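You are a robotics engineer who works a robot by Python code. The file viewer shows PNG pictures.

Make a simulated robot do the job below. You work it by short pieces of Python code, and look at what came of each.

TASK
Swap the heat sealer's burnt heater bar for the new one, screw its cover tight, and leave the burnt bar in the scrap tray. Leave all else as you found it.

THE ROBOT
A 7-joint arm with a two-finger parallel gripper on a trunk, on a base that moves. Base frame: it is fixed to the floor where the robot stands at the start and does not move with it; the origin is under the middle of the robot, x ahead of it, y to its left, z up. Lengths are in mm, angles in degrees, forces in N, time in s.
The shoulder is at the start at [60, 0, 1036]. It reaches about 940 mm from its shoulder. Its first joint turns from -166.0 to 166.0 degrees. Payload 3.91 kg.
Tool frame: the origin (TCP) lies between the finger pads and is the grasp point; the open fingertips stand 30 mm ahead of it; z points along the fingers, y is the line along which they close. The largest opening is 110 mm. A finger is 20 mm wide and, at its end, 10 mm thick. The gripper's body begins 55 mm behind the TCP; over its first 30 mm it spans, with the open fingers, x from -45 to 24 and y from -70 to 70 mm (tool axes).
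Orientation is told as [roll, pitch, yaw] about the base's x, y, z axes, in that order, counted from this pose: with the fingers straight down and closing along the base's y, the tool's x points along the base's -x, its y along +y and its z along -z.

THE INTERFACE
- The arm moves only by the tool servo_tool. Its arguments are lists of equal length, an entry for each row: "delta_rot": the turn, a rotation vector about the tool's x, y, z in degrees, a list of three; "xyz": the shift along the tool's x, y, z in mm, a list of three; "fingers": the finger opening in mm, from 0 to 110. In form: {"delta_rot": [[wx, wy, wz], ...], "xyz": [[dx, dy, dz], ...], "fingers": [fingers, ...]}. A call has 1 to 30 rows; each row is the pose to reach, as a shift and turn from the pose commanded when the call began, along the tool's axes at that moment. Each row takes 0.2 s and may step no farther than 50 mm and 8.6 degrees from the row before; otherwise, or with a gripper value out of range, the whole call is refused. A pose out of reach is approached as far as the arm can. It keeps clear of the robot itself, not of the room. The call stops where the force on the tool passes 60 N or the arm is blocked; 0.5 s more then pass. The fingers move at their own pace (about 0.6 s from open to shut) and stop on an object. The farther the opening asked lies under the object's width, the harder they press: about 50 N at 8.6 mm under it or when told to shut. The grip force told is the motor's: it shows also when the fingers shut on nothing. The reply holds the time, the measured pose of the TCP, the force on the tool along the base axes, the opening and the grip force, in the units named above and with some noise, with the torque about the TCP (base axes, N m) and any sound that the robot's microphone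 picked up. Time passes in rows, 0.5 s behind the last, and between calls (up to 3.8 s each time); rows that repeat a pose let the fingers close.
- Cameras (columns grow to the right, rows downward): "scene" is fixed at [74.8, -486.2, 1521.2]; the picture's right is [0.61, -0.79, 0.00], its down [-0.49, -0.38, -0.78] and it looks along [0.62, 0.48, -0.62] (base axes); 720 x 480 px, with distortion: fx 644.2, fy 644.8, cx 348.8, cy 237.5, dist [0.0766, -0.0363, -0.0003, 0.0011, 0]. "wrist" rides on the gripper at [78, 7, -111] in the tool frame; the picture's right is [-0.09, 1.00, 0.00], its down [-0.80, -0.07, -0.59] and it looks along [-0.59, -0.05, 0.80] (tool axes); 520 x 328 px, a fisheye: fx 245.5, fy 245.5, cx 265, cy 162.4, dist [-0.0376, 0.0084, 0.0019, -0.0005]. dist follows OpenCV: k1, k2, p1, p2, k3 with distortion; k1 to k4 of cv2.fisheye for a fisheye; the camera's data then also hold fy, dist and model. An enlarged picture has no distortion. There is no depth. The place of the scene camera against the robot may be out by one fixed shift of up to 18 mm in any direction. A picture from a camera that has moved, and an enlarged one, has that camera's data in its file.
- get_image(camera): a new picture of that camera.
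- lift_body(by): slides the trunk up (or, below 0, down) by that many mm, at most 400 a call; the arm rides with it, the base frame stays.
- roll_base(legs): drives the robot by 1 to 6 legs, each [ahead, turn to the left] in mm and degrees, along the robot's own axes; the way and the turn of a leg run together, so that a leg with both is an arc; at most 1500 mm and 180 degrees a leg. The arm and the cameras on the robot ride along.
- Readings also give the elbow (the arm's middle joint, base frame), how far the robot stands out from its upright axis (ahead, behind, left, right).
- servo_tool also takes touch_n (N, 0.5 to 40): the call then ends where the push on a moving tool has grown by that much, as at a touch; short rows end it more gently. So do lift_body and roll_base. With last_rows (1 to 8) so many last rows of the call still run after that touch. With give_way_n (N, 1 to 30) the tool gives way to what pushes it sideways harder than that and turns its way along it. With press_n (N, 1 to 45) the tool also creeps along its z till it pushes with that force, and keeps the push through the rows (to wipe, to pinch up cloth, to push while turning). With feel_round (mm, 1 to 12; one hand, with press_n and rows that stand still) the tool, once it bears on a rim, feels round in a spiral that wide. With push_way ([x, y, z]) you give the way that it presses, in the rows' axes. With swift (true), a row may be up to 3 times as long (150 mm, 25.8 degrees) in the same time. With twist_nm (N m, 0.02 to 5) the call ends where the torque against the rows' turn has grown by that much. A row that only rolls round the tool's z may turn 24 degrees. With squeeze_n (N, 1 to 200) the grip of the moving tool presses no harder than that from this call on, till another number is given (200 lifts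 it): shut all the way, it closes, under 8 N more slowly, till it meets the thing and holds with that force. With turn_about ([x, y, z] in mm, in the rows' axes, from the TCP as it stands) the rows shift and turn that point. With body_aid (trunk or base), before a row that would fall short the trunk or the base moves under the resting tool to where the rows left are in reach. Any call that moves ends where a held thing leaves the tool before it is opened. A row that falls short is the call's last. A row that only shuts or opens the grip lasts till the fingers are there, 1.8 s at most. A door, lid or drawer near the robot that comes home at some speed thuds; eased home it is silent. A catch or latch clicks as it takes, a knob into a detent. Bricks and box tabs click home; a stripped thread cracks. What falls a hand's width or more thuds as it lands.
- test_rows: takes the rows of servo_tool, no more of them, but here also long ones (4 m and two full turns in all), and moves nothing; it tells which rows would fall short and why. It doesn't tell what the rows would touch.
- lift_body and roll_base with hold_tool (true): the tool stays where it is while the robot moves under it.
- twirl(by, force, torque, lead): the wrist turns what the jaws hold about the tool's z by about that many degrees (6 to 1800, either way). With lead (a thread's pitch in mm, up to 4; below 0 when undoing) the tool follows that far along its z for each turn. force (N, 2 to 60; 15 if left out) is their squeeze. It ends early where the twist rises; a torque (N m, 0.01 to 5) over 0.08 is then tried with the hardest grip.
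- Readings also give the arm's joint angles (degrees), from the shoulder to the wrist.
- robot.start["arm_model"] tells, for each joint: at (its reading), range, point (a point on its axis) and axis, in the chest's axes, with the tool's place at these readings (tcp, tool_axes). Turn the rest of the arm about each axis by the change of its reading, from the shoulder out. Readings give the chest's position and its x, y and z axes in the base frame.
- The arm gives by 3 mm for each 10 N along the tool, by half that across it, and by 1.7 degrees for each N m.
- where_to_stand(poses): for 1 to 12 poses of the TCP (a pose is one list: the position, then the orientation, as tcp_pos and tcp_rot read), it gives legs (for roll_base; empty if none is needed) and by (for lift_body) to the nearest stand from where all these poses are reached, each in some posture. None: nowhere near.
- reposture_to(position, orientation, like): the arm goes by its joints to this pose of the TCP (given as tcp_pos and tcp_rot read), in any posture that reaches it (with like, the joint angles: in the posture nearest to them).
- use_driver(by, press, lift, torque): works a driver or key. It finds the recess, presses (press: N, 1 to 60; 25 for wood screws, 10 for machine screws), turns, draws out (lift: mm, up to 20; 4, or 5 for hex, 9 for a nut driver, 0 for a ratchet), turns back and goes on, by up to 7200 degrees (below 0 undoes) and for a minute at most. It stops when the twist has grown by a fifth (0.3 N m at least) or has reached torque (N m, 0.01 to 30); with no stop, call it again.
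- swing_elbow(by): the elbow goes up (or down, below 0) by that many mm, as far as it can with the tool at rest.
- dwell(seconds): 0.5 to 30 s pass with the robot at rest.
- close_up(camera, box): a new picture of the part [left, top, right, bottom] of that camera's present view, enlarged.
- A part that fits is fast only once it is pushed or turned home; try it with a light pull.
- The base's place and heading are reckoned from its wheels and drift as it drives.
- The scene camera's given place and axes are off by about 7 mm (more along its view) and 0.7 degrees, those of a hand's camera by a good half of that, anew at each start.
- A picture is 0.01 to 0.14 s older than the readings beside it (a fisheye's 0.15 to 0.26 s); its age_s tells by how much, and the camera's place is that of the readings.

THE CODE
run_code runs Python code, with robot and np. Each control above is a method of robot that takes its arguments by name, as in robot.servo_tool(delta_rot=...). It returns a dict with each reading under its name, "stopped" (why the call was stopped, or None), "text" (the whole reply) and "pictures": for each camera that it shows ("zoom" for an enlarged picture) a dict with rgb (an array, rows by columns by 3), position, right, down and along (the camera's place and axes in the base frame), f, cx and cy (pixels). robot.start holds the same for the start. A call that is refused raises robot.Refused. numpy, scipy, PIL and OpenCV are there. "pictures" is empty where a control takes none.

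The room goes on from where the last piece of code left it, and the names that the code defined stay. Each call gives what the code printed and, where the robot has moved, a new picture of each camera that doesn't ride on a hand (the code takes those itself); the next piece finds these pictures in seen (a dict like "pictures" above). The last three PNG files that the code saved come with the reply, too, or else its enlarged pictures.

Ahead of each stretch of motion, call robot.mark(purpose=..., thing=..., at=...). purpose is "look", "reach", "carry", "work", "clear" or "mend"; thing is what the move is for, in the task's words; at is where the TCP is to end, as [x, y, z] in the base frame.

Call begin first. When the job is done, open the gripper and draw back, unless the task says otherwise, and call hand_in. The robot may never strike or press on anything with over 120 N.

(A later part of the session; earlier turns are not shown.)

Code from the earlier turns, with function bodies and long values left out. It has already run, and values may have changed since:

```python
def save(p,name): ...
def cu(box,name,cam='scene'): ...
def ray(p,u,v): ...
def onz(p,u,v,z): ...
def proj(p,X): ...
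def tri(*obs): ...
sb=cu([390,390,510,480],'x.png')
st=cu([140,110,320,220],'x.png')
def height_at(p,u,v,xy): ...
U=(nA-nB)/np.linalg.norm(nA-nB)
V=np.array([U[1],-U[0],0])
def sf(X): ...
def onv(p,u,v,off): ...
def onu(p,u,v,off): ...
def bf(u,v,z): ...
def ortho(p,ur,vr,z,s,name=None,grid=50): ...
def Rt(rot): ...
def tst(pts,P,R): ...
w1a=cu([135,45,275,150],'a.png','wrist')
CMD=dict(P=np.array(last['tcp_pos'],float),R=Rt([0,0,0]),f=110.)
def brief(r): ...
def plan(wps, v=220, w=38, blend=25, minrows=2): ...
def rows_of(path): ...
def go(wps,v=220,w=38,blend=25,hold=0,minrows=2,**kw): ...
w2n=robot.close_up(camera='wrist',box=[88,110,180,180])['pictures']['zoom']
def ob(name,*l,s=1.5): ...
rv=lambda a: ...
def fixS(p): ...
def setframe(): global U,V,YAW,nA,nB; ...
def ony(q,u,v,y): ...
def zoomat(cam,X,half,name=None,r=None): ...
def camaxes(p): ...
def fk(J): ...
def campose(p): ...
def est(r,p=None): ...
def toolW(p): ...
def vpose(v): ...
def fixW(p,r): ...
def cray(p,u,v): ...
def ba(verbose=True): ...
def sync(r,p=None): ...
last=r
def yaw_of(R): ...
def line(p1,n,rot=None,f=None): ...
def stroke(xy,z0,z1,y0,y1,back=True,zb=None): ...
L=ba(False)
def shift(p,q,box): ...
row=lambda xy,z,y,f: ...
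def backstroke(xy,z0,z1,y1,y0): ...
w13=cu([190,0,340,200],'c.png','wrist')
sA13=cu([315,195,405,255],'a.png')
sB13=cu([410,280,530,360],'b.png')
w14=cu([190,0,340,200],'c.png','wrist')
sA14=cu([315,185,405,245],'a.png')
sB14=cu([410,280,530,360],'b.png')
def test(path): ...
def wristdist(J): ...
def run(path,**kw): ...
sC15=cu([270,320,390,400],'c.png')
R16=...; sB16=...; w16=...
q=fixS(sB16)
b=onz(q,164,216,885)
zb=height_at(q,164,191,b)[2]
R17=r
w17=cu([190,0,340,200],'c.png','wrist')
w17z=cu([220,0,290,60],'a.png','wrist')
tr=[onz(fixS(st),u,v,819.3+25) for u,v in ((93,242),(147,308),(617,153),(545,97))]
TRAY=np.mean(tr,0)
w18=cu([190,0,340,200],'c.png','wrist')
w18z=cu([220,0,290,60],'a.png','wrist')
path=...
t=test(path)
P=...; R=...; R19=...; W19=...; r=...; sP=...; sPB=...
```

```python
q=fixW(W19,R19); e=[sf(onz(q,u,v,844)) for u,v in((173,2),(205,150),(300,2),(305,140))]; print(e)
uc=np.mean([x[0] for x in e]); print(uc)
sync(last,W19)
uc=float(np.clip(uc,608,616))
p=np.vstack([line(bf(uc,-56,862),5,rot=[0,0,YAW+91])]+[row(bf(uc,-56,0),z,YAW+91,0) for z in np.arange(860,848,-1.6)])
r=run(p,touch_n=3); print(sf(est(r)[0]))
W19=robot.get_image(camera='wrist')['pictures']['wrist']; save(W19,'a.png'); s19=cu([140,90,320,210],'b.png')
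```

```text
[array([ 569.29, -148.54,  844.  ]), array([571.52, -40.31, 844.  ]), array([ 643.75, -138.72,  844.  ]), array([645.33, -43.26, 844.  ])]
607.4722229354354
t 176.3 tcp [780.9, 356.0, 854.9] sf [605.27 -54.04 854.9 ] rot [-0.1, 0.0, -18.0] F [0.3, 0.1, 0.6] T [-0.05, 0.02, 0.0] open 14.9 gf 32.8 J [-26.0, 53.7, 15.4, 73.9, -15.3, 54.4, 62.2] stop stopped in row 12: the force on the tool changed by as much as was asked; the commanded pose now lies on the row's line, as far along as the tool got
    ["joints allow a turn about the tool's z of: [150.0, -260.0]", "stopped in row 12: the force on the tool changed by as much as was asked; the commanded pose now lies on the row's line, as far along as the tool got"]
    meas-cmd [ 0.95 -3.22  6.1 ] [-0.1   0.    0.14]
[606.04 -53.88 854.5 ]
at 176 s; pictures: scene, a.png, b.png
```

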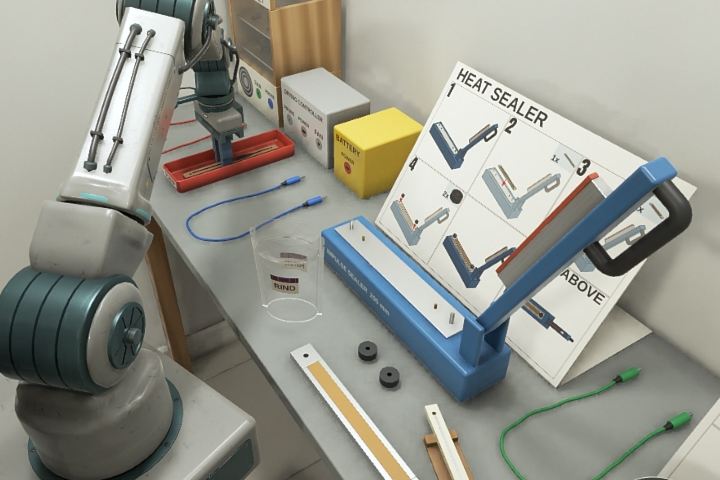

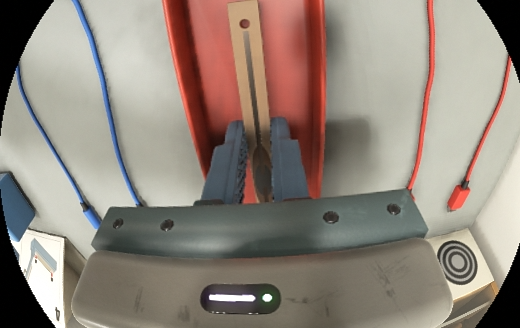

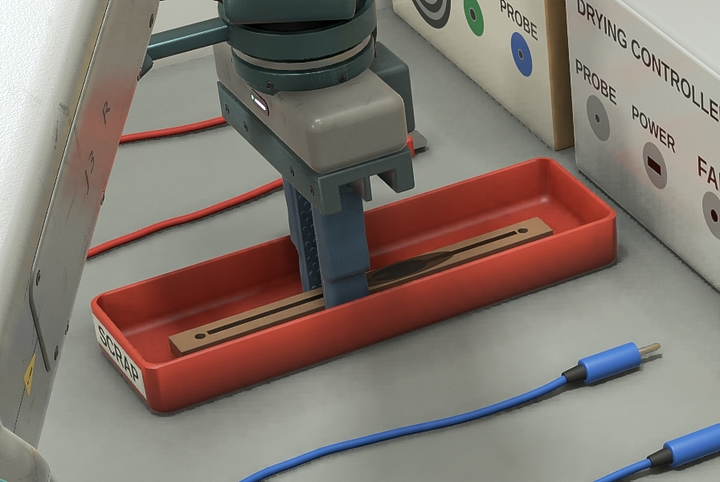

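```python
CMD['P']=bf(606.5,-54.3,854.6); CMD['R']=Rt([-0.05,0,YAW+91.1])
robot.mark(purpose='clear',thing='burnt heater bar',at=bf(606.5,-54,905).tolist())
r=run(line(CMD['P'],1,f=25))
d=L['h1']-L['h2']; d[2]=0; d/=np.linalg.norm(d); YN=np.degrees(np.arctan2(d[1],d[0]))-180; GN=L['h1']-70.6*d; print(YN,GN,sf(GN))
at=lambda X,z: np.r_[X[:2],z]
robot.mark(purpose='reach',thing='new heater bar',at=at(GN,866).tolist())
path=plan([(bf(606.5,-54.3,935),YAW+91,25),(bf(300,-62,1028),YAW+42,30),(bf(90,-78,1028),YAW+10,30),(at(GN,945),YN,30),(at(GN,886),YN,30)],blend=40,v=235)
t=test(path); print(t,len(path))
if t.startswith('every'):
    r=run(path); R20=r
    w20=cu([190,0,340,200],'a.png','wrist'); P,R=est(r,w20); print(P,yaw_of(R))
    w20z=cu([220,0,290,60],'b.png','wrist'); print(proj(fixW(w20z,r),L['h1']))
    s20=cu([380,380,530,480],'c.png')
```

```text
t 176.9 tcp [780.9, 356.3, 854.9] sf [605.55 -54.14 854.9 ] rot [-0.1, 0.0, -18.0] F [-0.1, -0.2, 0.7] T [0.02, 0.01, -0.02] open 25.2 gf 0.1 J [-26.1, 53.7, 15.4, 73.8, -15.3, 54.5, 62.2] stop None
    ['mean force: [0.19, -0.18, 0.47]', "joints allow a turn about the tool's z of: [150.0, -260.0]"]
    meas-cmd [-0.16 -0.95  0.3 ] [-0.05  0.    0.04]
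-128.61542116043245 [ 484.02 -331.63  841.41] [-141.69 -109.01  841.41]
every row is in reach 22
t 181.7 tcp [482.0, -331.2, 884.1] sf [-141.95 -111.05  884.1 ] rot [-0.1, 0.1, -128.6] F [0.3, 0.1, -0.4] T [0.03, 0.0, -0.01] open 30.9 gf 0.0 J [37.6, 24.7, -22.1, 126.1, 17.3, 32.1, 55.8] stop None
    ["joints allow a turn about the tool's z of: [160.0, -300.0]"]
    meas-cmd [-2.02  0.43 -1.9 ] [-0.1   0.1   0.02]
[ 481.62 -331.16  884.84] [  -0.1     0.09 -128.56]
[239.37 200.52]
at 182 s; pictures: scene, a.png, b.png, c.png
```

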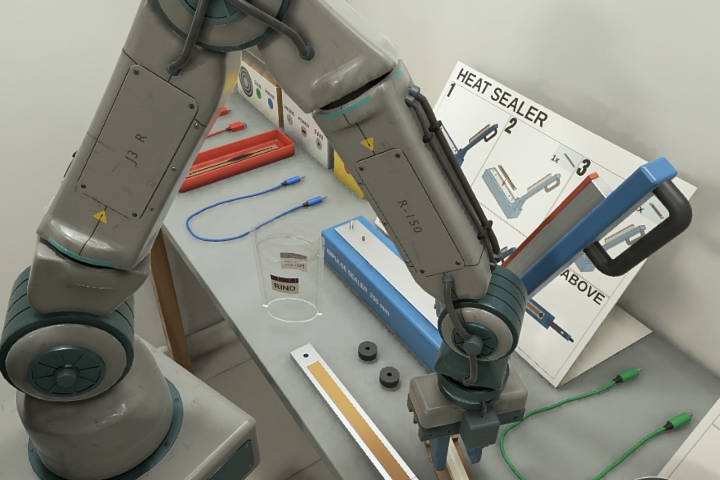

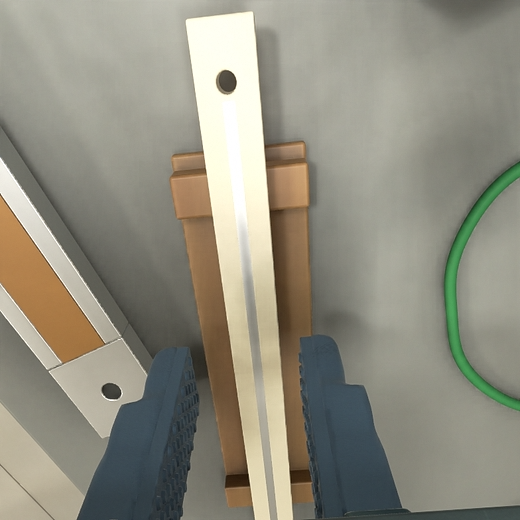

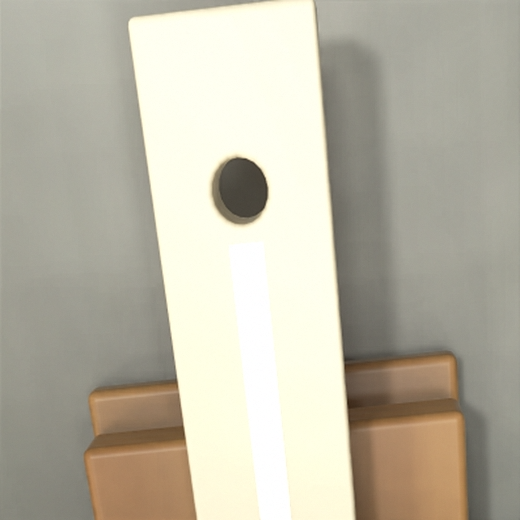

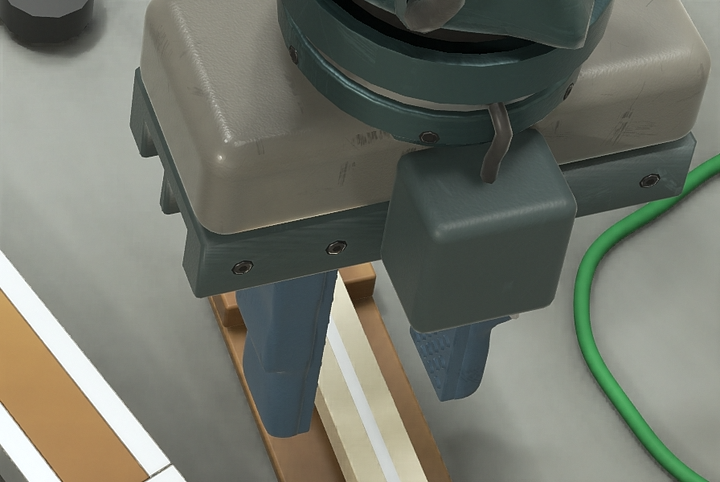

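```python
q=toolW(w17z); HOLD=onz(q,199,234.5,24.2); wo=np.linalg.norm(onz(q,64,36,24.2)-onz(q,284,9,24.2)); t_old=onz(toolW(w17),264,510,24.2); print('old',HOLD,wo,t_old)
q=toolW(w20z); zt_=P[2]-841.4; h=onz(q,240,190,zt_); t_new=onz(toolW(w20),272.5,510,zt_); print('new',h,np.linalg.norm(onz(q,129,19,zt_)-onz(q,316,-3,zt_)),t_new)
ang=lambda a,b: np.degrees(np.arctan2(a[1]-b[1],a[0]-b[0])); da=ang(h,t_new)-ang(HOLD,t_old); print(da)
Hw=P+R@h; YN2=yaw_of(R)[2]-da; G=Hw-Rt([0,0,YN2])@HOLD; print(YN2,G)
```

```text
old [70.65 -0.06 24.2 ] 16.22229374595212 [-53.46   0.32  24.2 ]
new [72.43  2.46 43.44] 15.660298582398863 [-72.81   2.25  43.44]
0.25936490054968
-128.82400299668072 [ 484.43 -331.05  865.71]
at 182 s; pictures: none, as the robot has not moved
```

```python
def edge(p,y,x0,w=8):
    im=np.asarray(p['rgb']).astype(float)[y-1:y+2,x0-w:x0+w+1].mean(0); gr=np.linalg.norm(np.diff(im,axis=0),axis=1)**2
    return x0-w+0.5+(gr*np.arange(len(gr))).sum()/gr.sum()
for p,y,a,b,z in((w17z,234,93,302,24.2),(w17z,100,73,291,24.2),(w20z,190,151,329,43.4),(w20z,80,137,321,43.4)):
    ea,eb=edge(p,y,a),edge(p,y,b); print(ea,eb,onz(toolW(p),eb,y,z)[1]-onz(toolW(p),ea,y,z)[1])
print(tri((fixW(w20z,R20),240,190),(fixS(sb),275.5,126.5)),tri((fixW(w20z,R20),240,190),(fixW(w2n,2),451.5,228)),tri((fixW(w20z,R20),240,190),(fixW(w1a,1),458.5,391.5)))
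print(np.linalg.norm(onz(fixS(sb),225,89,841.4)-onz(fixS(sb),289,75.5,841.4)),np.linalg.norm(onz(fixS(sB16),164,191,892.7)-onz(fixS(sB16),220,162,892.7)))
print(tri((fixW(w17z,R17),199,234.5),(fixS(sP),227,131)))
```

```text
92.9080363241013 302.86932125258306 16.376871814976607
71.47380031272252 292.36759130728944 16.457591704553202
150.4841818397251 328.8118851158362 15.666117933523891
135.38617628021152 319.96043253523646 15.622397177985757
(array([ 528.64, -276.06,  840.37]), [0.11, 0.11]) (array([ 528.47, -275.94,  842.28]), [0.26, 0.26]) (array([ 528.6, -276.2,  840.9]), [0.24, 0.24])
15.658541467689327 16.320902757570668
(array([701.42, -37.78, 894.55]), [0.07, 0.07])
at 182 s; pictures: none, as the robot has not moved
```

```python
CMD['P']=P+np.array([0.3,0,0.3]); CMD['R']=Rt([-0.08,0.07,-128.57])
r=run(line(at(G,865.3),5,rot=[0,0,YN2],f=25),touch_n=4)
r=run(line(CMD['P'],1,f=0),squeeze_n=35); R21=r
w21=cu([190,0,340,200],'c.png','wrist'); P,R=est(r,w21); print(P,yaw_of(R))
w21z=cu([220,0,290,60],'a.png','wrist')
```

```text
t 183.2 tcp [484.5, -329.0, 866.6] sf [-139.05 -109.41  866.6 ] rot [0.1, 0.1, -129.0] F [-1.0, 0.4, 0.8] T [-0.01, 0.01, 0.0] open 24.8 gf 0.0 J [38.4, 27.1, -20.6, 126.7, 19.4, 29.0, 55.0] stop None
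    ["joints allow a turn about the tool's z of: [160.0, -300.0]"]
    meas-cmd [0.07 2.05 1.3 ] [ 0.1   0.1  -0.18]
t 184.2 tcp [484.6, -329.4, 866.6] sf [-139.39 -109.18  866.6 ] rot [0.1, 0.1, -129.0] F [0.4, -0.5, 1.3] T [0.01, 0.01, -0.01] open 14.9 gf 33.3 J [38.4, 27.1, -20.6, 126.6, 19.4, 29.0, 55.0] stop None
    ['mean force: [0.0, 0.0, 0.33]', "joints allow a turn about the tool's z of: [160.0, -300.0]"]
    meas-cmd [0.17 1.65 1.3 ] [ 0.1   0.1  -0.18]
[ 484.44 -329.62  866.83] [   0.13    0.02 -129.05]
at 184 s; pictures: scene, c.png, a.png
```

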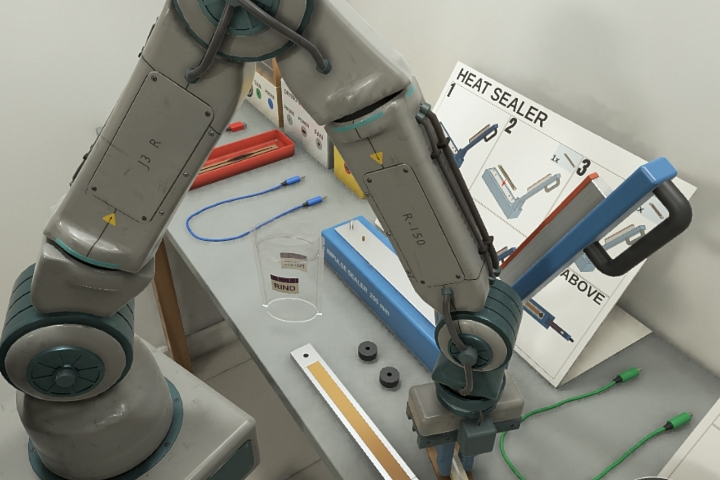

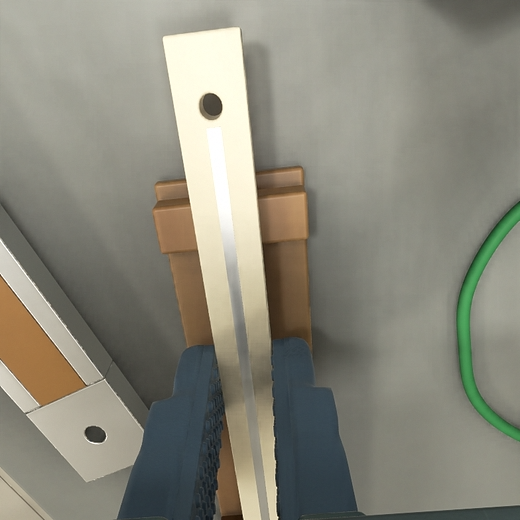

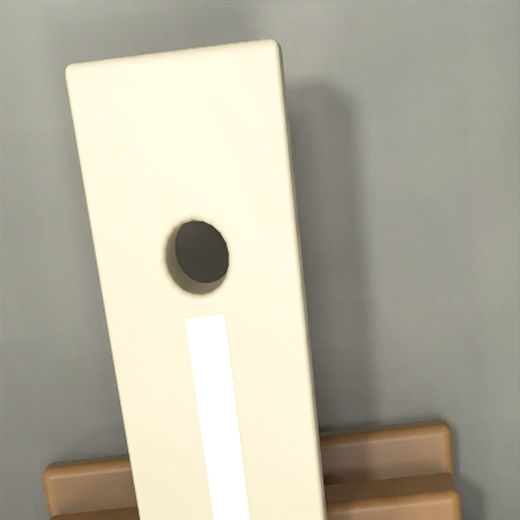

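```python
HN=onz(toolW(w21z),198,257.5,25.4); print(HN)
CMD['P']=P-np.array([0,0.3,0.3]); CMD['R']=Rt([0.1,0.03,-129.0])
tgt=bf(137+HOLD[0]-HN[0],0.2,930)
robot.mark(purpose='carry',thing='new heater bar',at=(tgt-[0,0,12]).tolist())
path=plan([(at(CMD['P'],940),-129,0),(bf(55,-72,1008),YAW-3,0),(at(tgt,985),YAW,0),(tgt+[0,0,1],YAW,0)],blend=30,v=170)
t=test(path); print(t,len(path))
def barlook():
    global wz,wq,sq,P,R
    wq=cu([190,0,340,200],'c.png','wrist'); P,R=est(last,wq); print('est',sf(P),yaw_of(R))
    wz=cu([220,0,290,60],'a.png','wrist'); sq=cu([410,280,530,360],'b.png')
if t.startswith('every'):
    r=run(path); barlook()
```

```text
[69.06 -0.47 25.4 ]
every row is in reach 15
t 187.6 tcp [679.9, -104.0, 929.2] sf [137.59   1.4  929.2 ] rot [-0.1, -0.3, -109.4] F [0.7, -0.9, -1.1] T [0.0, 0.04, 0.01] open 14.9 gf 32.9 J [3.8, 21.7, -11.7, 118.6, 6.4, 40.5, 89.7] stop None
    ["joints allow a turn about the tool's z of: [130.0, -320.0]"]
    meas-cmd [ 0.8  -1.34 -1.8 ] [-0.1  -0.3  -0.26]
est [137.7    0.83 929.41] [  -0.14   -0.21 -109.4 ]
at 188 s; pictures: scene, c.png, a.png, b.png
```

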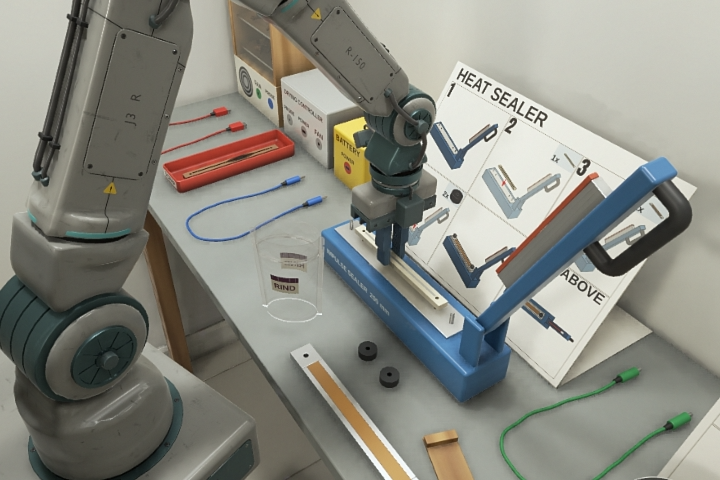

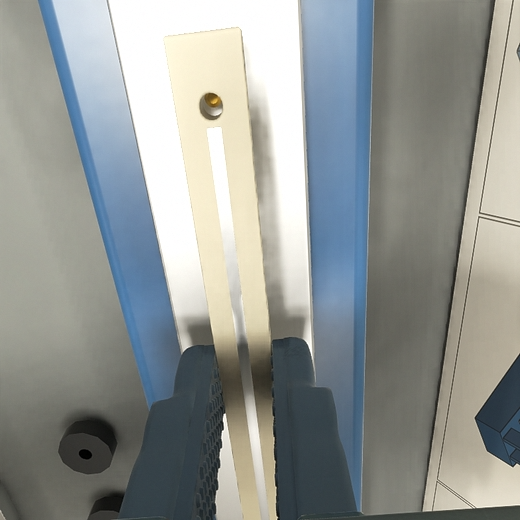

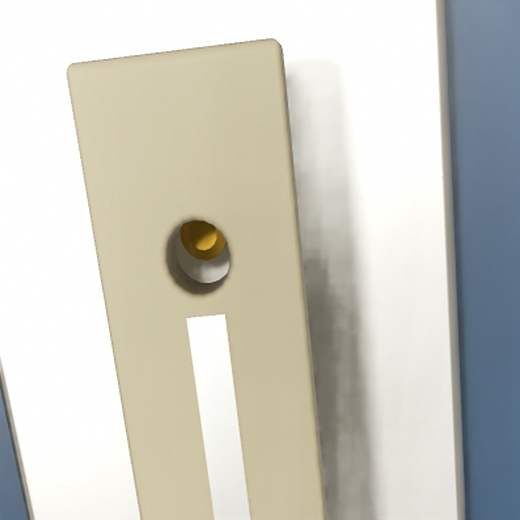

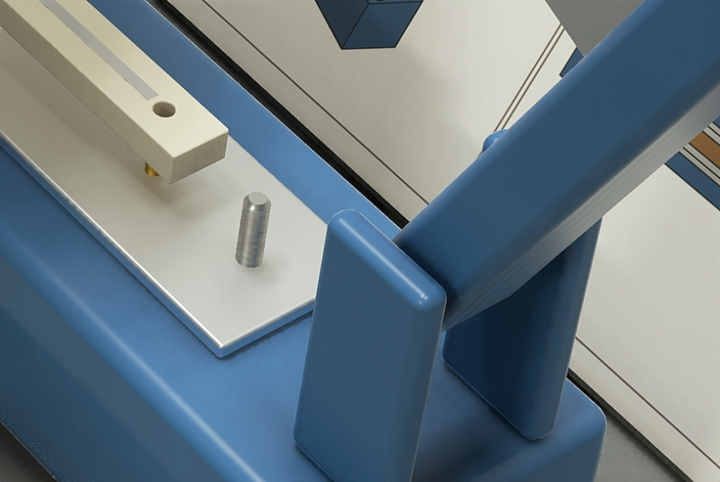

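```python
q=toolW(wz); pin=onz(q,207,241,P[2]-891.5); hole=onz(q,199,258,25.4); print('A: pin-hole (tool)',pin-hole)
q=toolW(w18z); print('ref hover',onz(q,212,226,927.2-891.5)-HOLD,'ref seated',onz(q,204,234,917-891.5)-HOLD)
q=fixS(sq); print('B hole',sf(onz(q,164,109,903.6)),'ref',sf(onz(q,161,106.5,903.4)),'seated',sf(onz(q,157,141.5,892.7)),'pin',sf(onz(q,157.5,144.5,891.7)))
# plate's right edge and sealer's edge in the hand picture give the yaw against the reference
for nm,p,z in (('ref',w18,927.2),('now',wq,P[2]),('seat',w17,917)):
    im=np.asarray(p['rgb']).astype(float); pts=[]
    for y in range(10,300,10):
        b=im[y,280:335,2]-im[y,280:335,0]; k=np.argmax(b>30); pts.append(onz(toolW(p),edge(p,y,280+k,3),y,z-885))
    pts=np.array(pts); c=np.polyfit(pts[:,0],pts[:,1],1); print(nm,np.degrees(c[0]),np.polyval(c,[70,0,-104]))
save(sPB,'a.png')
```

```text
A: pin-hole (tool) [ 0.27 -0.17 12.51]
ref hover [-0.2   0.25 11.5 ] ref seated [-0.08  0.29  1.3 ]
B hole [ 33.34   1.27 903.6 ] ref [ 34.47   1.36 903.4 ] seated [ 34.28   1.29 892.7 ] pin [ 34.22   1.5  891.7 ]
ref 0.6574749833034786 [22.76 21.96 20.76]
now 0.38339359694131986 [21.5  21.03 20.33]
seat 0.6666271199172586 [22.84 22.02 20.81]
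at 188 s; pictures: a.png
```

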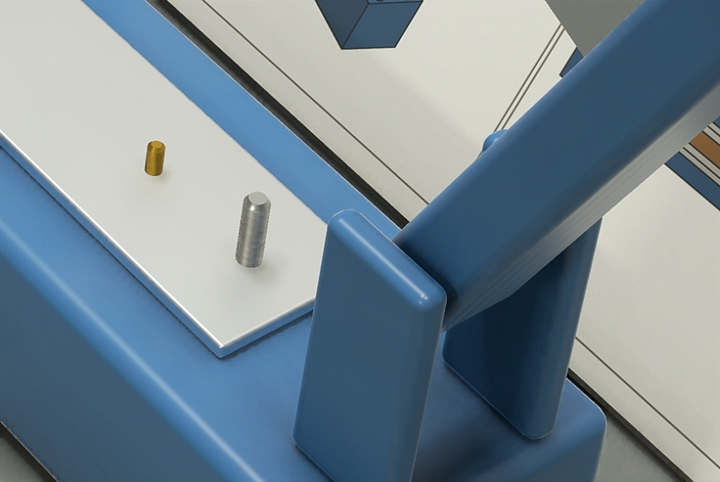

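```python
CMD['P']=P.copy(); CMD['R']=R.copy(); e=yaw_of(R)
X=P+0.55*U-0.2*V
p=[np.r_[X[:2],z,e[0]*0.5,e[1]*0.5,e[2]+0.05] for z in np.arange(P[2]-1.2,915,-1.3)]
r=run(p,touch_n=4); barlook()
```

```text
Traceback (most recent call last):
  File "code57", line 5, in <module>
    r=run(p,touch_n=4); barlook()
  File "code45", line 4, in run
    r=_run(path,**kw)
  File "code15", line 38, in run
    r=robot.servo_tool(**rows_of(path),**kw); last=r
                         ~~~~~~~^^^^^^
  File "code15", line 32, in rows_of
    return dict(xyz=[(R.T@(q[:3]-P)).tolist() for q in path],delta_rot=[np.degrees(Rot.from_matrix(R.T@Rt(q[3:6])).as_rotvec()).tolist() for q in path],fingers=[float(q[6]) for q in path])
                                                                                                                                                                       ~^^^
IndexError: index 6 is out of bounds for axis 0 with size 6
at 188 s; pictures: none, as the robot has not moved
```

```python
p=[np.r_[X[:2],z,e[0]*0.5,e[1]*0.5,e[2]+0.05,0] for z in np.arange(P[2]-1.2,915,-1.3)]
r=run(p,touch_n=4); barlook()
```

```text
t 190.2 tcp [678.9, -101.8, 918.2] sf [139.34  -0.27 918.2 ] rot [-0.1, -0.2, -109.4] F [-0.2, -0.6, -0.4] T [0.04, -0.02, 0.0] open 14.9 gf 33.2 J [3.9, 22.8, -11.4, 118.9, 6.9, 38.9, 89.4] stop stopped in row 10: the force on the tool changed by as much as was asked; the commanded pose now lies on the row's line, as far along as the tool got
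    ["joints allow a turn about the tool's z of: [130.0, -320.0]", "stopped in row 10: the force on the tool changed by as much as was asked; the commanded pose now lies on the row's line, as far along as the tool got"]
    meas-cmd [-0.5   1.32  2.99] [-0.03 -0.1  -0.05]
est [139.08   0.6  919.7 ] [  -0.06   -0.12 -109.34]
at 190 s; pictures: scene, c.png, a.png, b.png
```

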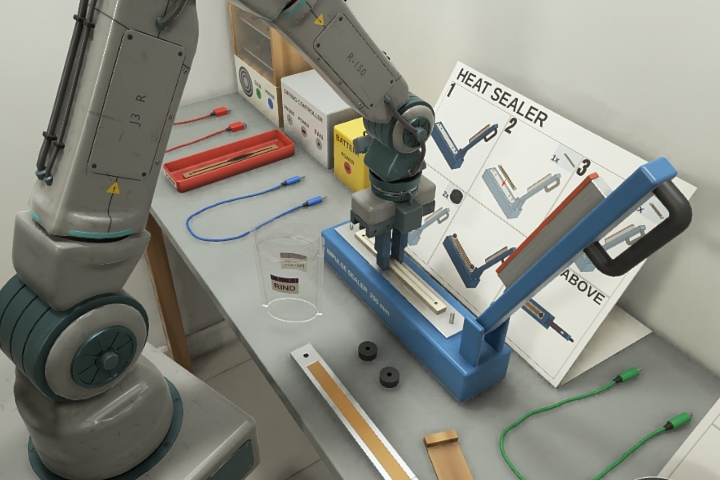

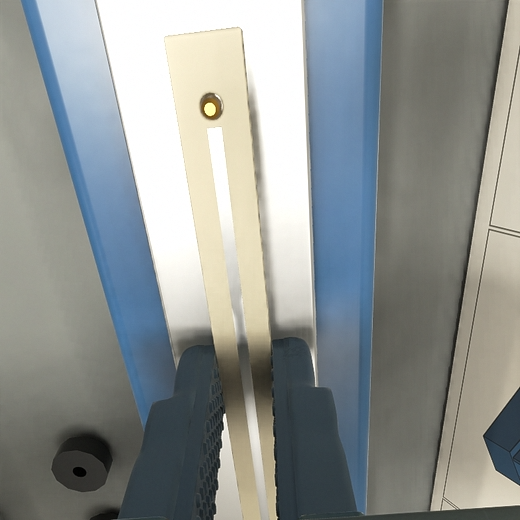

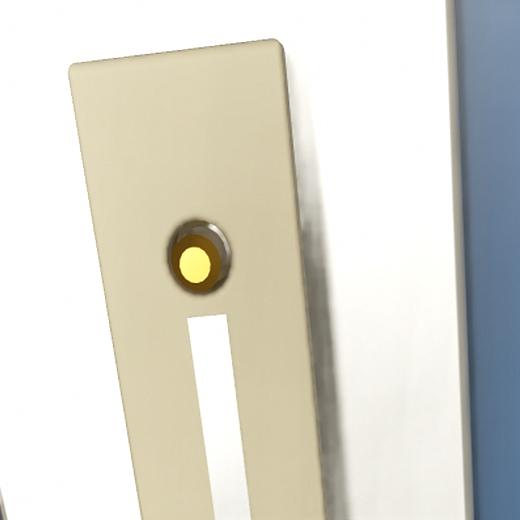

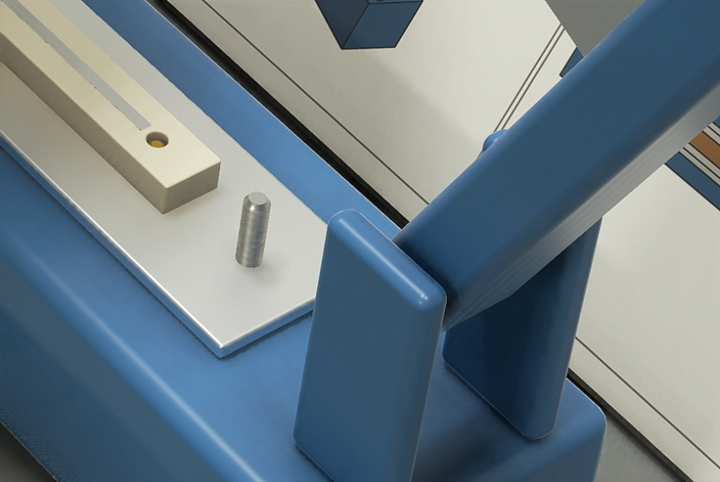

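```python
sync(last,wq)
robot.mark(purpose='work',thing='new heater bar',at=(CMD['P']-[0,0,1]).tolist())
r=run(line(CMD['P']-[0,0,2.6]-0.2*U-0.2*V,2))
sq=cu([410,280,530,360],'b.png')
robot.mark(purpose='clear',thing='new heater bar',at=(CMD['P']+[0,0,35]).tolist())
r=run(line(CMD['P'],1,f=28))
wz=cu([220,0,290,60],'a.png','wrist'); sq=cu([410,280,530,360],'b.png')
sC=cu([270,320,390,400],'c.png'); print('cover shift',shift(sC15,sC,(110,130,260,240)))
```

```text
t 190.8 tcp [678.8, -101.8, 918.1] sf [139.31  -0.36 918.1 ] rot [0.0, -0.2, -109.4] F [-1.0, -0.2, 6.5] T [-0.19, 0.06, -0.07] open 14.9 gf 32.8 J [3.9, 22.8, -11.4, 119.0, 6.9, 38.8, 89.4] stop None
    ["joints allow a turn about the tool's z of: [130.0, -320.0]"]
    meas-cmd [-0.58  0.65  1.  ] [ 0.06 -0.08 -0.06]
t 191.8 tcp [678.9, -101.7, 918.1] sf [139.43  -0.3  918.1 ] rot [-0.1, -0.2, -109.4] F [0.7, 0.5, 0.2] T [-0.04, 0.0, -0.01] open 27.9 gf 0.0 J [3.9, 22.8, -11.5, 119.0, 6.9, 38.9, 89.4] stop None
    ['mean force: [0.03, -0.29, 0.13]', "joints allow a turn about the tool's z of: [130.0, -320.0]"]
    meas-cmd [-0.48  0.75  1.  ] [-0.04 -0.08 -0.06]
cover shift [0.48 0.03 0.92]
at 192 s; pictures: scene, a.png, b.png, c.png
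```

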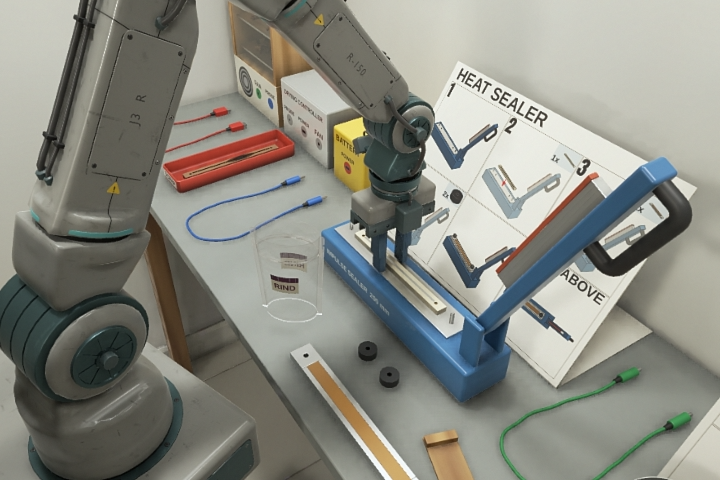

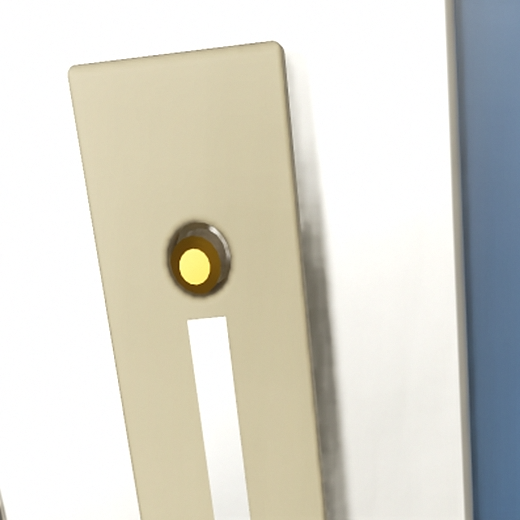

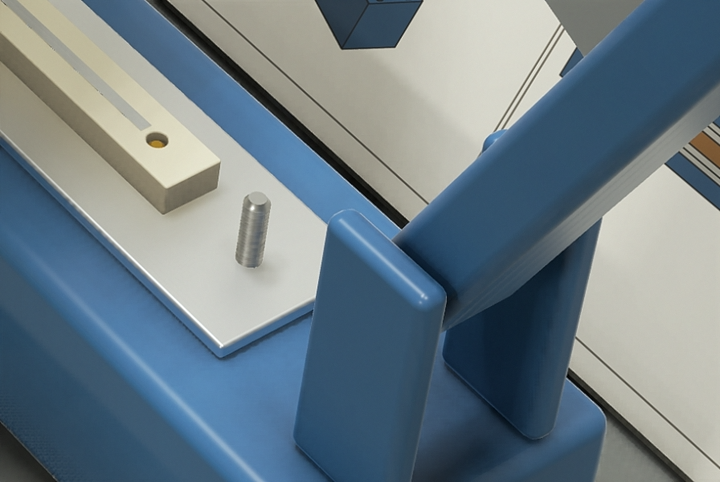

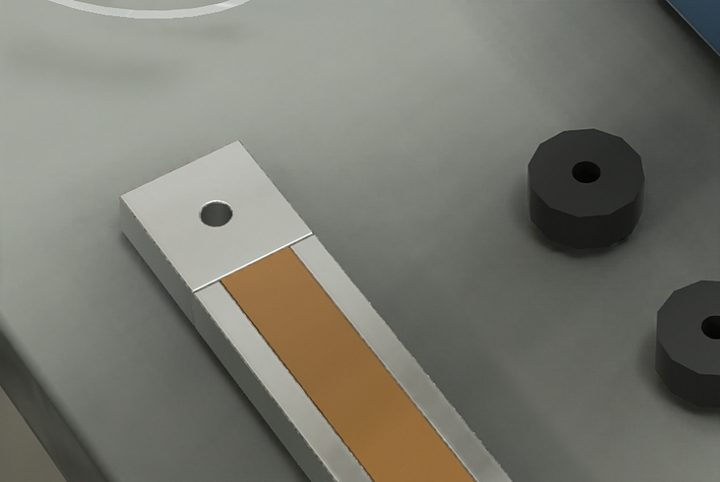

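```python
CMD['P']=bf(139,0.1,917.8); CMD['R']=Rt([-0.06,-0.14,-109.36])
robot.mark(purpose='reach',thing='cover',at=bf(-21.7,-167.6,851).tolist())
path=plan([(bf(139,0,958),YAW,32),(bf(45,-70,958),YAW,42),(bf(-21.7,-167.6,900),YAW,46),(bf(-21.7,-167.6,868),YAW,46)],blend=22,v=180)
t=test(path); print(t)
if t.startswith('every'):
    r=run(path)
    w22=cu([190,0,340,200],'b.png','wrist'); P,R=est(r,w22); print(sf(P),yaw_of(R))
    sA22=cu([315,195,405,255],'a.png')
```

```text
every row is in reach
t 194.4 tcp [468.9, -200.0, 865.9] sf [ -22.3  -166.45  865.9 ] rot [0.0, 0.0, -109.0] F [-0.4, 0.1, 1.0] T [0.0, -0.03, 0.0] open 44.3 gf 0.1 J [28.9, 16.7, -16.5, 146.1, 15.0, 18.3, 49.9] stop None
    ["joints allow a turn about the tool's z of: [180.0, -310.0]"]
    meas-cmd [ 0.89 -0.94 -2.1 ] [0.   0.   0.14]
[ -22.45 -166.77  865.63] [   0.05   -0.06 -109.02]
at 194 s; pictures: scene, b.png, a.png
```

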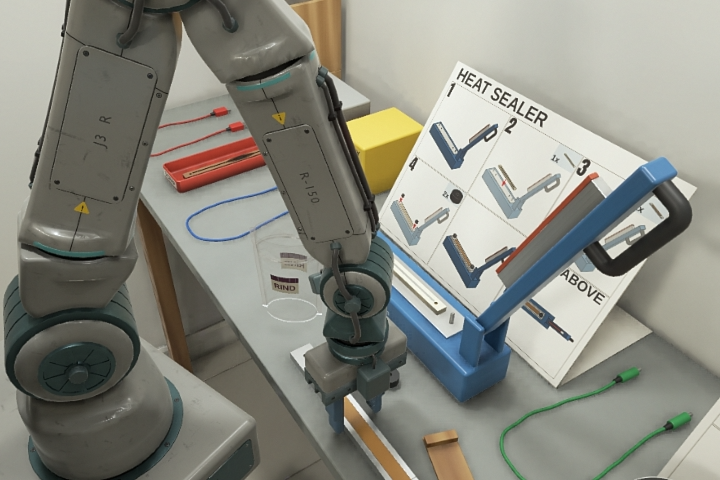

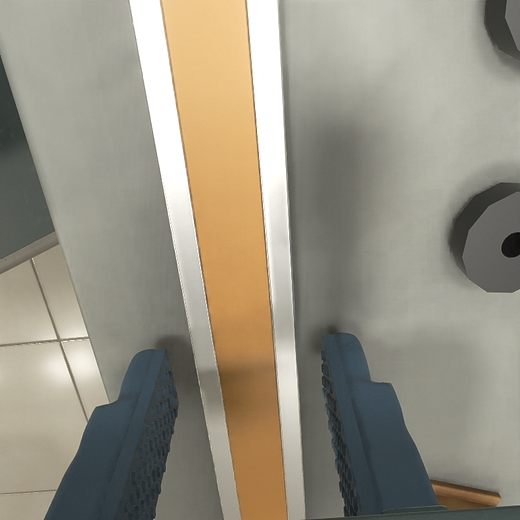

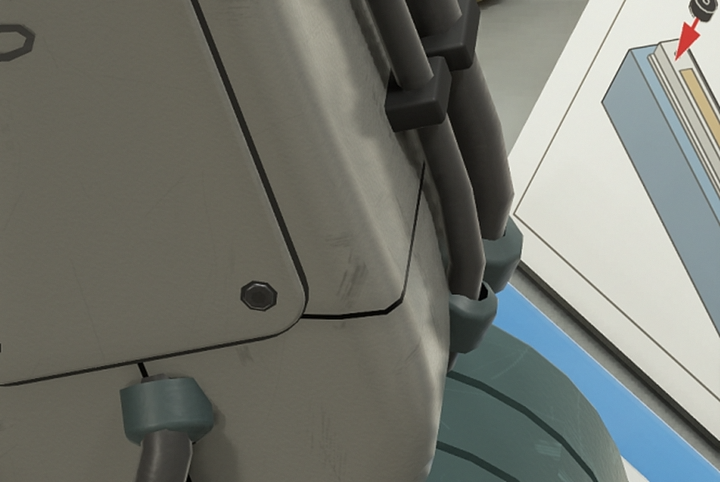

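```python
CMD['P']=bf(-22.3,-166.9,866.2); CMD['R']=Rt([0.04,-0.04,-109.05])
r=run(line(bf(-21.7,-167.6,851.4),4,rot=[0,0,YAW-0.05],f=41),touch_n=4)
r=run(line(CMD['P'],1,f=0),squeeze_n=35); R23=r
w23=cu([190,0,340,200],'b.png','wrist'); P,R=est(r,w23); print(sf(P),yaw_of(R))
sC=cu([270,320,390,400],'c.png'); print('cover',shift(sC15,sC,(110,130,260,225)),'hand',shift(sC15,sC,(195,330,310,455)),shift(sC15,sC,(360,240,570,335)))
```

```text
t 195.6 tcp [468.1, -200.0, 850.7] sf [ -22.56 -167.21  850.7 ] rot [0.0, 0.0, -109.0] F [-0.5, -0.4, 0.0] T [0.03, 0.05, 0.02] open 41.2 gf 0.1 J [31.0, 19.1, -14.2, 146.5, 17.3, 15.5, 47.8] stop None
    ["joints allow a turn about the tool's z of: [180.0, -310.0]"]
    meas-cmd [ 0.09 -0.94 -0.7 ] [0.   0.   0.19]
t 196.8 tcp [467.9, -199.7, 850.7] sf [ -22.34 -167.49  850.7 ] rot [0.0, 0.0, -109.1] F [0.0, -0.4, -0.5] T [0.12, -0.03, -0.01] open 31.2 gf 29.5 J [31.1, 19.1, -14.1, 146.5, 17.4, 15.4, 47.8] stop None
    ['mean force: [0.18, 0.26, 0.34]', "joints allow a turn about the tool's z of: [180.0, -310.0]"]
    meas-cmd [-0.11 -0.64 -0.7 ] [0.   0.   0.09]
[ -21.98 -167.81  851.53] [   0.08   -0.06 -109.13]
cover [-1.17  0.52  0.93] hand [-3.08 -1.85  0.99] [-3.62 -3.37  0.96]
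at 197 s; pictures: scene, b.png, c.png
```

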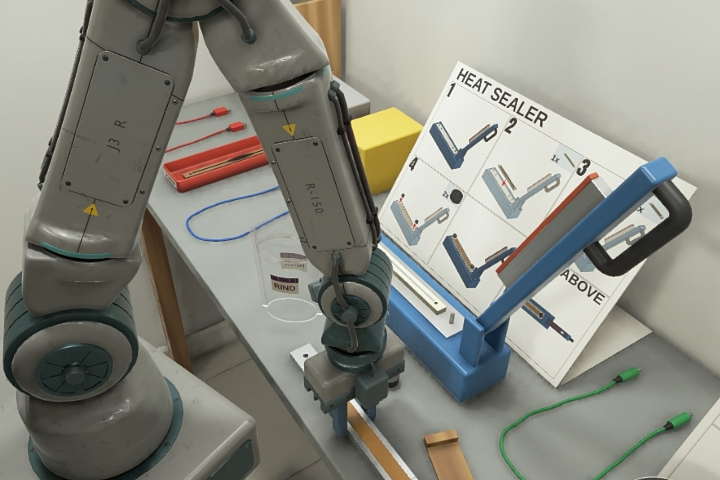

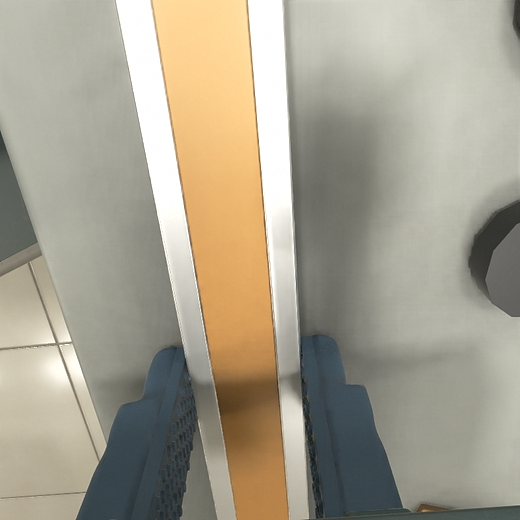

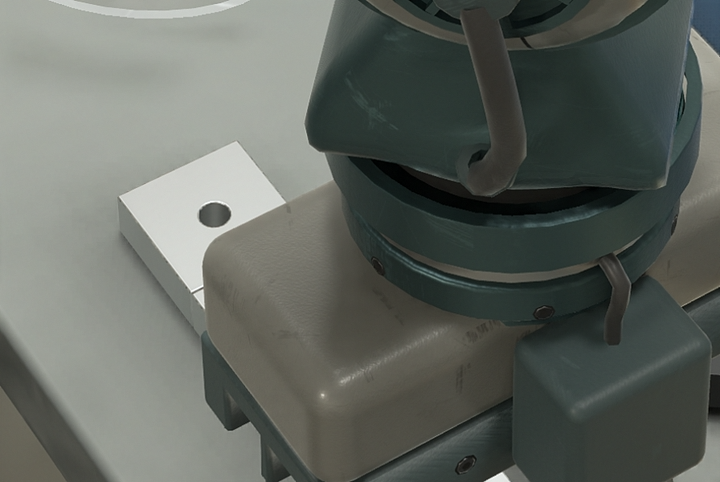

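```python
CMD['P']=bf(-21.8,-167.8,851.4); CMD['R']=Rt([0.05,-0.04,-109.12])
robot.mark(purpose='carry',thing='cover',at=bf(120,0,918).tolist())
path=plan([(bf(-21.8,-167.8,1018),YAW,0),(bf(85,-75,1028),YAW,0),(bf(120.3,0,1005),YAW,0),(bf(120.3,0,944),YAW,0)],blend=30,v=170)
t=test(path); print(t)
def coverlook():
    global wq,sa,sq,P,R
    wq=cu([190,0,340,200],'c.png','wrist'); P,R=est(last,wq); print('est',sf(P),yaw_of(R))
    sa=cu([315,185,405,245],'a.png'); sq=cu([410,280,530,360],'b.png')
if t.startswith('every'):
    r=run(path); coverlook()
    print('A',shift(sA14,sa,(170,150,330,235)),'B',shift(sB14,sq,(235,110,380,205)))
```

```text
every row is in reach
t 200.2 tcp [673.3, -118.8, 941.9] sf [121.44   0.02 941.9 ] rot [0.2, 0.1, -109.0] F [0.6, -0.3, -1.6] T [-0.04, 0.01, -0.01] open 31.2 gf 30.0 J [8.1, 19.7, -9.3, 118.6, 4.9, 41.9, 88.4] stop None
    ["joints allow a turn about the tool's z of: [140.0, -320.0]"]
    meas-cmd [ 0.39  1.07 -2.1 ] [0.2  0.1  0.14]
est [121.16  -0.27 943.07] [   0.15    0.1  -109.02]
A [-6.14 -5.9   0.99] B [-6.9  -2.28  0.85]
at 200 s; pictures: scene, c.png, a.png, b.png
```

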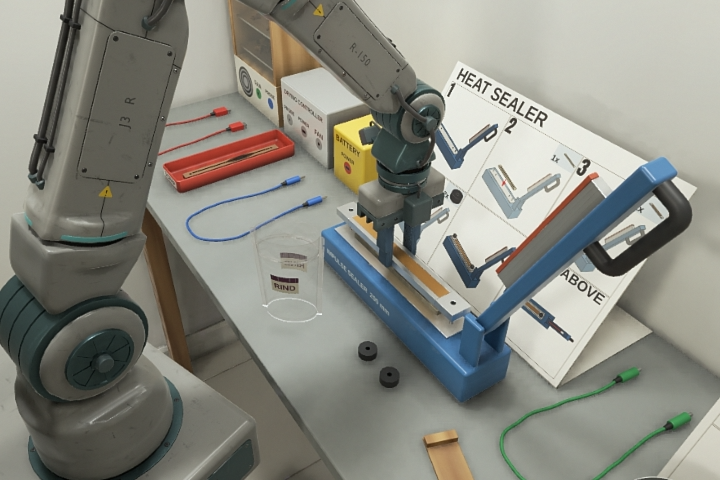

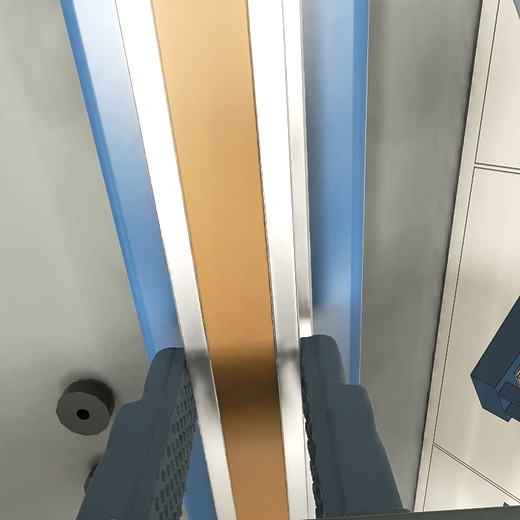

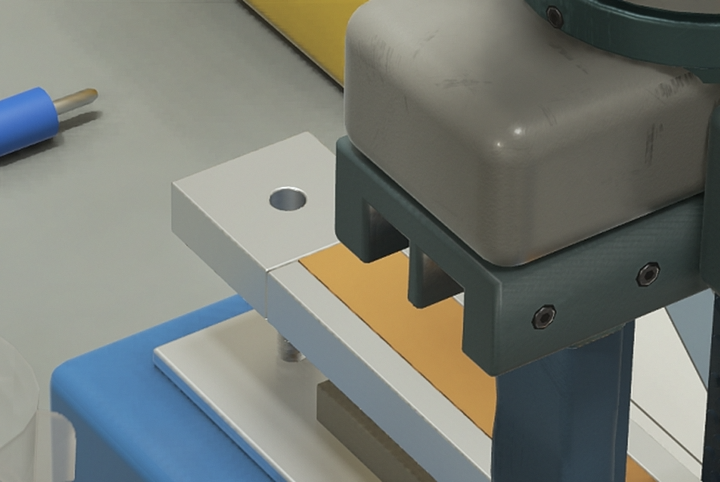

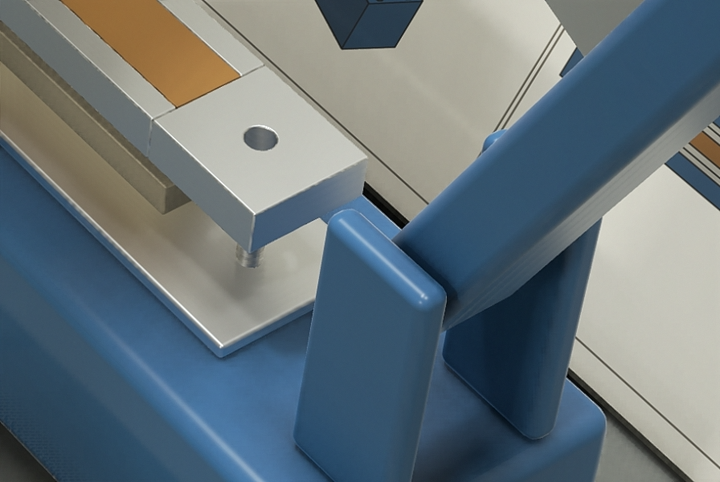

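```python
for dz in(-0.7,0,0.7):
    print(dz,'A',sf(onz(fixS(sa),288,198.5,923.0+dz)),'B',sf(onz(fixS(sq),260.5,138,922.5+dz)))
print('ref hover A',sf(onz(fixS(sa),294,204.5,922.1)),'B',sf(onz(fixS(sq),267.4,140.3,922.1)))
print('studs',sf(onz(fixS(sA13),292,197,904.7)),sf(onz(fixS(sB13),257,198,904.7)))
for nm,p,z,zc in (('ref',w14,941.7,19.6),('now',wq,P[2],20.2),('seat',w13,917.2,19.6)):
    im=np.asarray(p['rgb']).astype(float); pts=[];am=[]
    for y in range(10,300,10):
        b=im[y,280:335,2]-im[y,280:335,0]; k=np.argmax(b>30); pts.append(onz(toolW(p),edge(p,y,280+k,3),y,z-885))
        a=np.where((im[y,:,0]-im[y,:,2])>50)[0]; am.append((onz(toolW(p),a[0],y,zc)+onz(toolW(p),a[-1],y,zc))/2)
    pts=np.array(pts);am=np.array(am); c=np.polyfit(pts[:,0],pts[:,1],1); c2=np.polyfit(am[:,0],am[:,1],1); print(nm,np.degrees(c[0]),np.degrees(c2[0]),np.polyval(c-c2,[120,50,-120]))
```

```text
-0.7 A [242.22   0.16 922.3 ] B [  1.37  -0.41 921.8 ]
0 A [241.43  -0.37 923.  ] B [  0.86  -0.94 922.5 ]
0.7 A [240.63  -0.9  923.7 ] B [  0.36  -1.47 923.2 ]
ref hover A [240.2    0.21 922.1 ] B [ -0.19   0.15 922.1 ]
studs [240.26  -0.04 904.7 ] [ -0.03  -0.22 904.7 ]
ref 4.070593946658165 0.056148915185422914 [28.26 23.36 11.45]
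now 3.861971436292991 0.2086340112469626 [27.96 23.49 12.65]
seat 0.411265706394969 0.0854369650594897 [22.67 22.27 21.31]
at 200 s; pictures: none, as the robot has not moved
```

```python
CMD['P']=P.copy(); CMD['R']=R.copy(); e=yaw_of(R)
X=P-1.05*U+0.5*V
p=[np.r_[X[:2],z,0.02,0.02,e[2]+0.05,0] for z in np.arange(P[2]-1.0,914,-1.8)]
r=run(p,touch_n=5); coverlook()
```

```text
t 203.7 tcp [673.4, -121.3, 918.0] sf [119.11   0.93 918.  ] rot [0.2, 0.0, -109.0] F [2.0, 1.6, 0.4] T [-0.12, 0.08, 0.04] open 31.2 gf 30.7 J [8.5, 22.5, -9.1, 119.5, 5.7, 38.1, 87.4] stop None
    ["joints allow a turn about the tool's z of: [140.0, -320.0]"]
    meas-cmd [ 0.34 -1.17  2.93] [ 0.18 -0.02 -0.03]
est [119.61   0.7  918.29] [   0.21    0.02 -108.95]
at 204 s; pictures: scene, c.png, a.png, b.png
```

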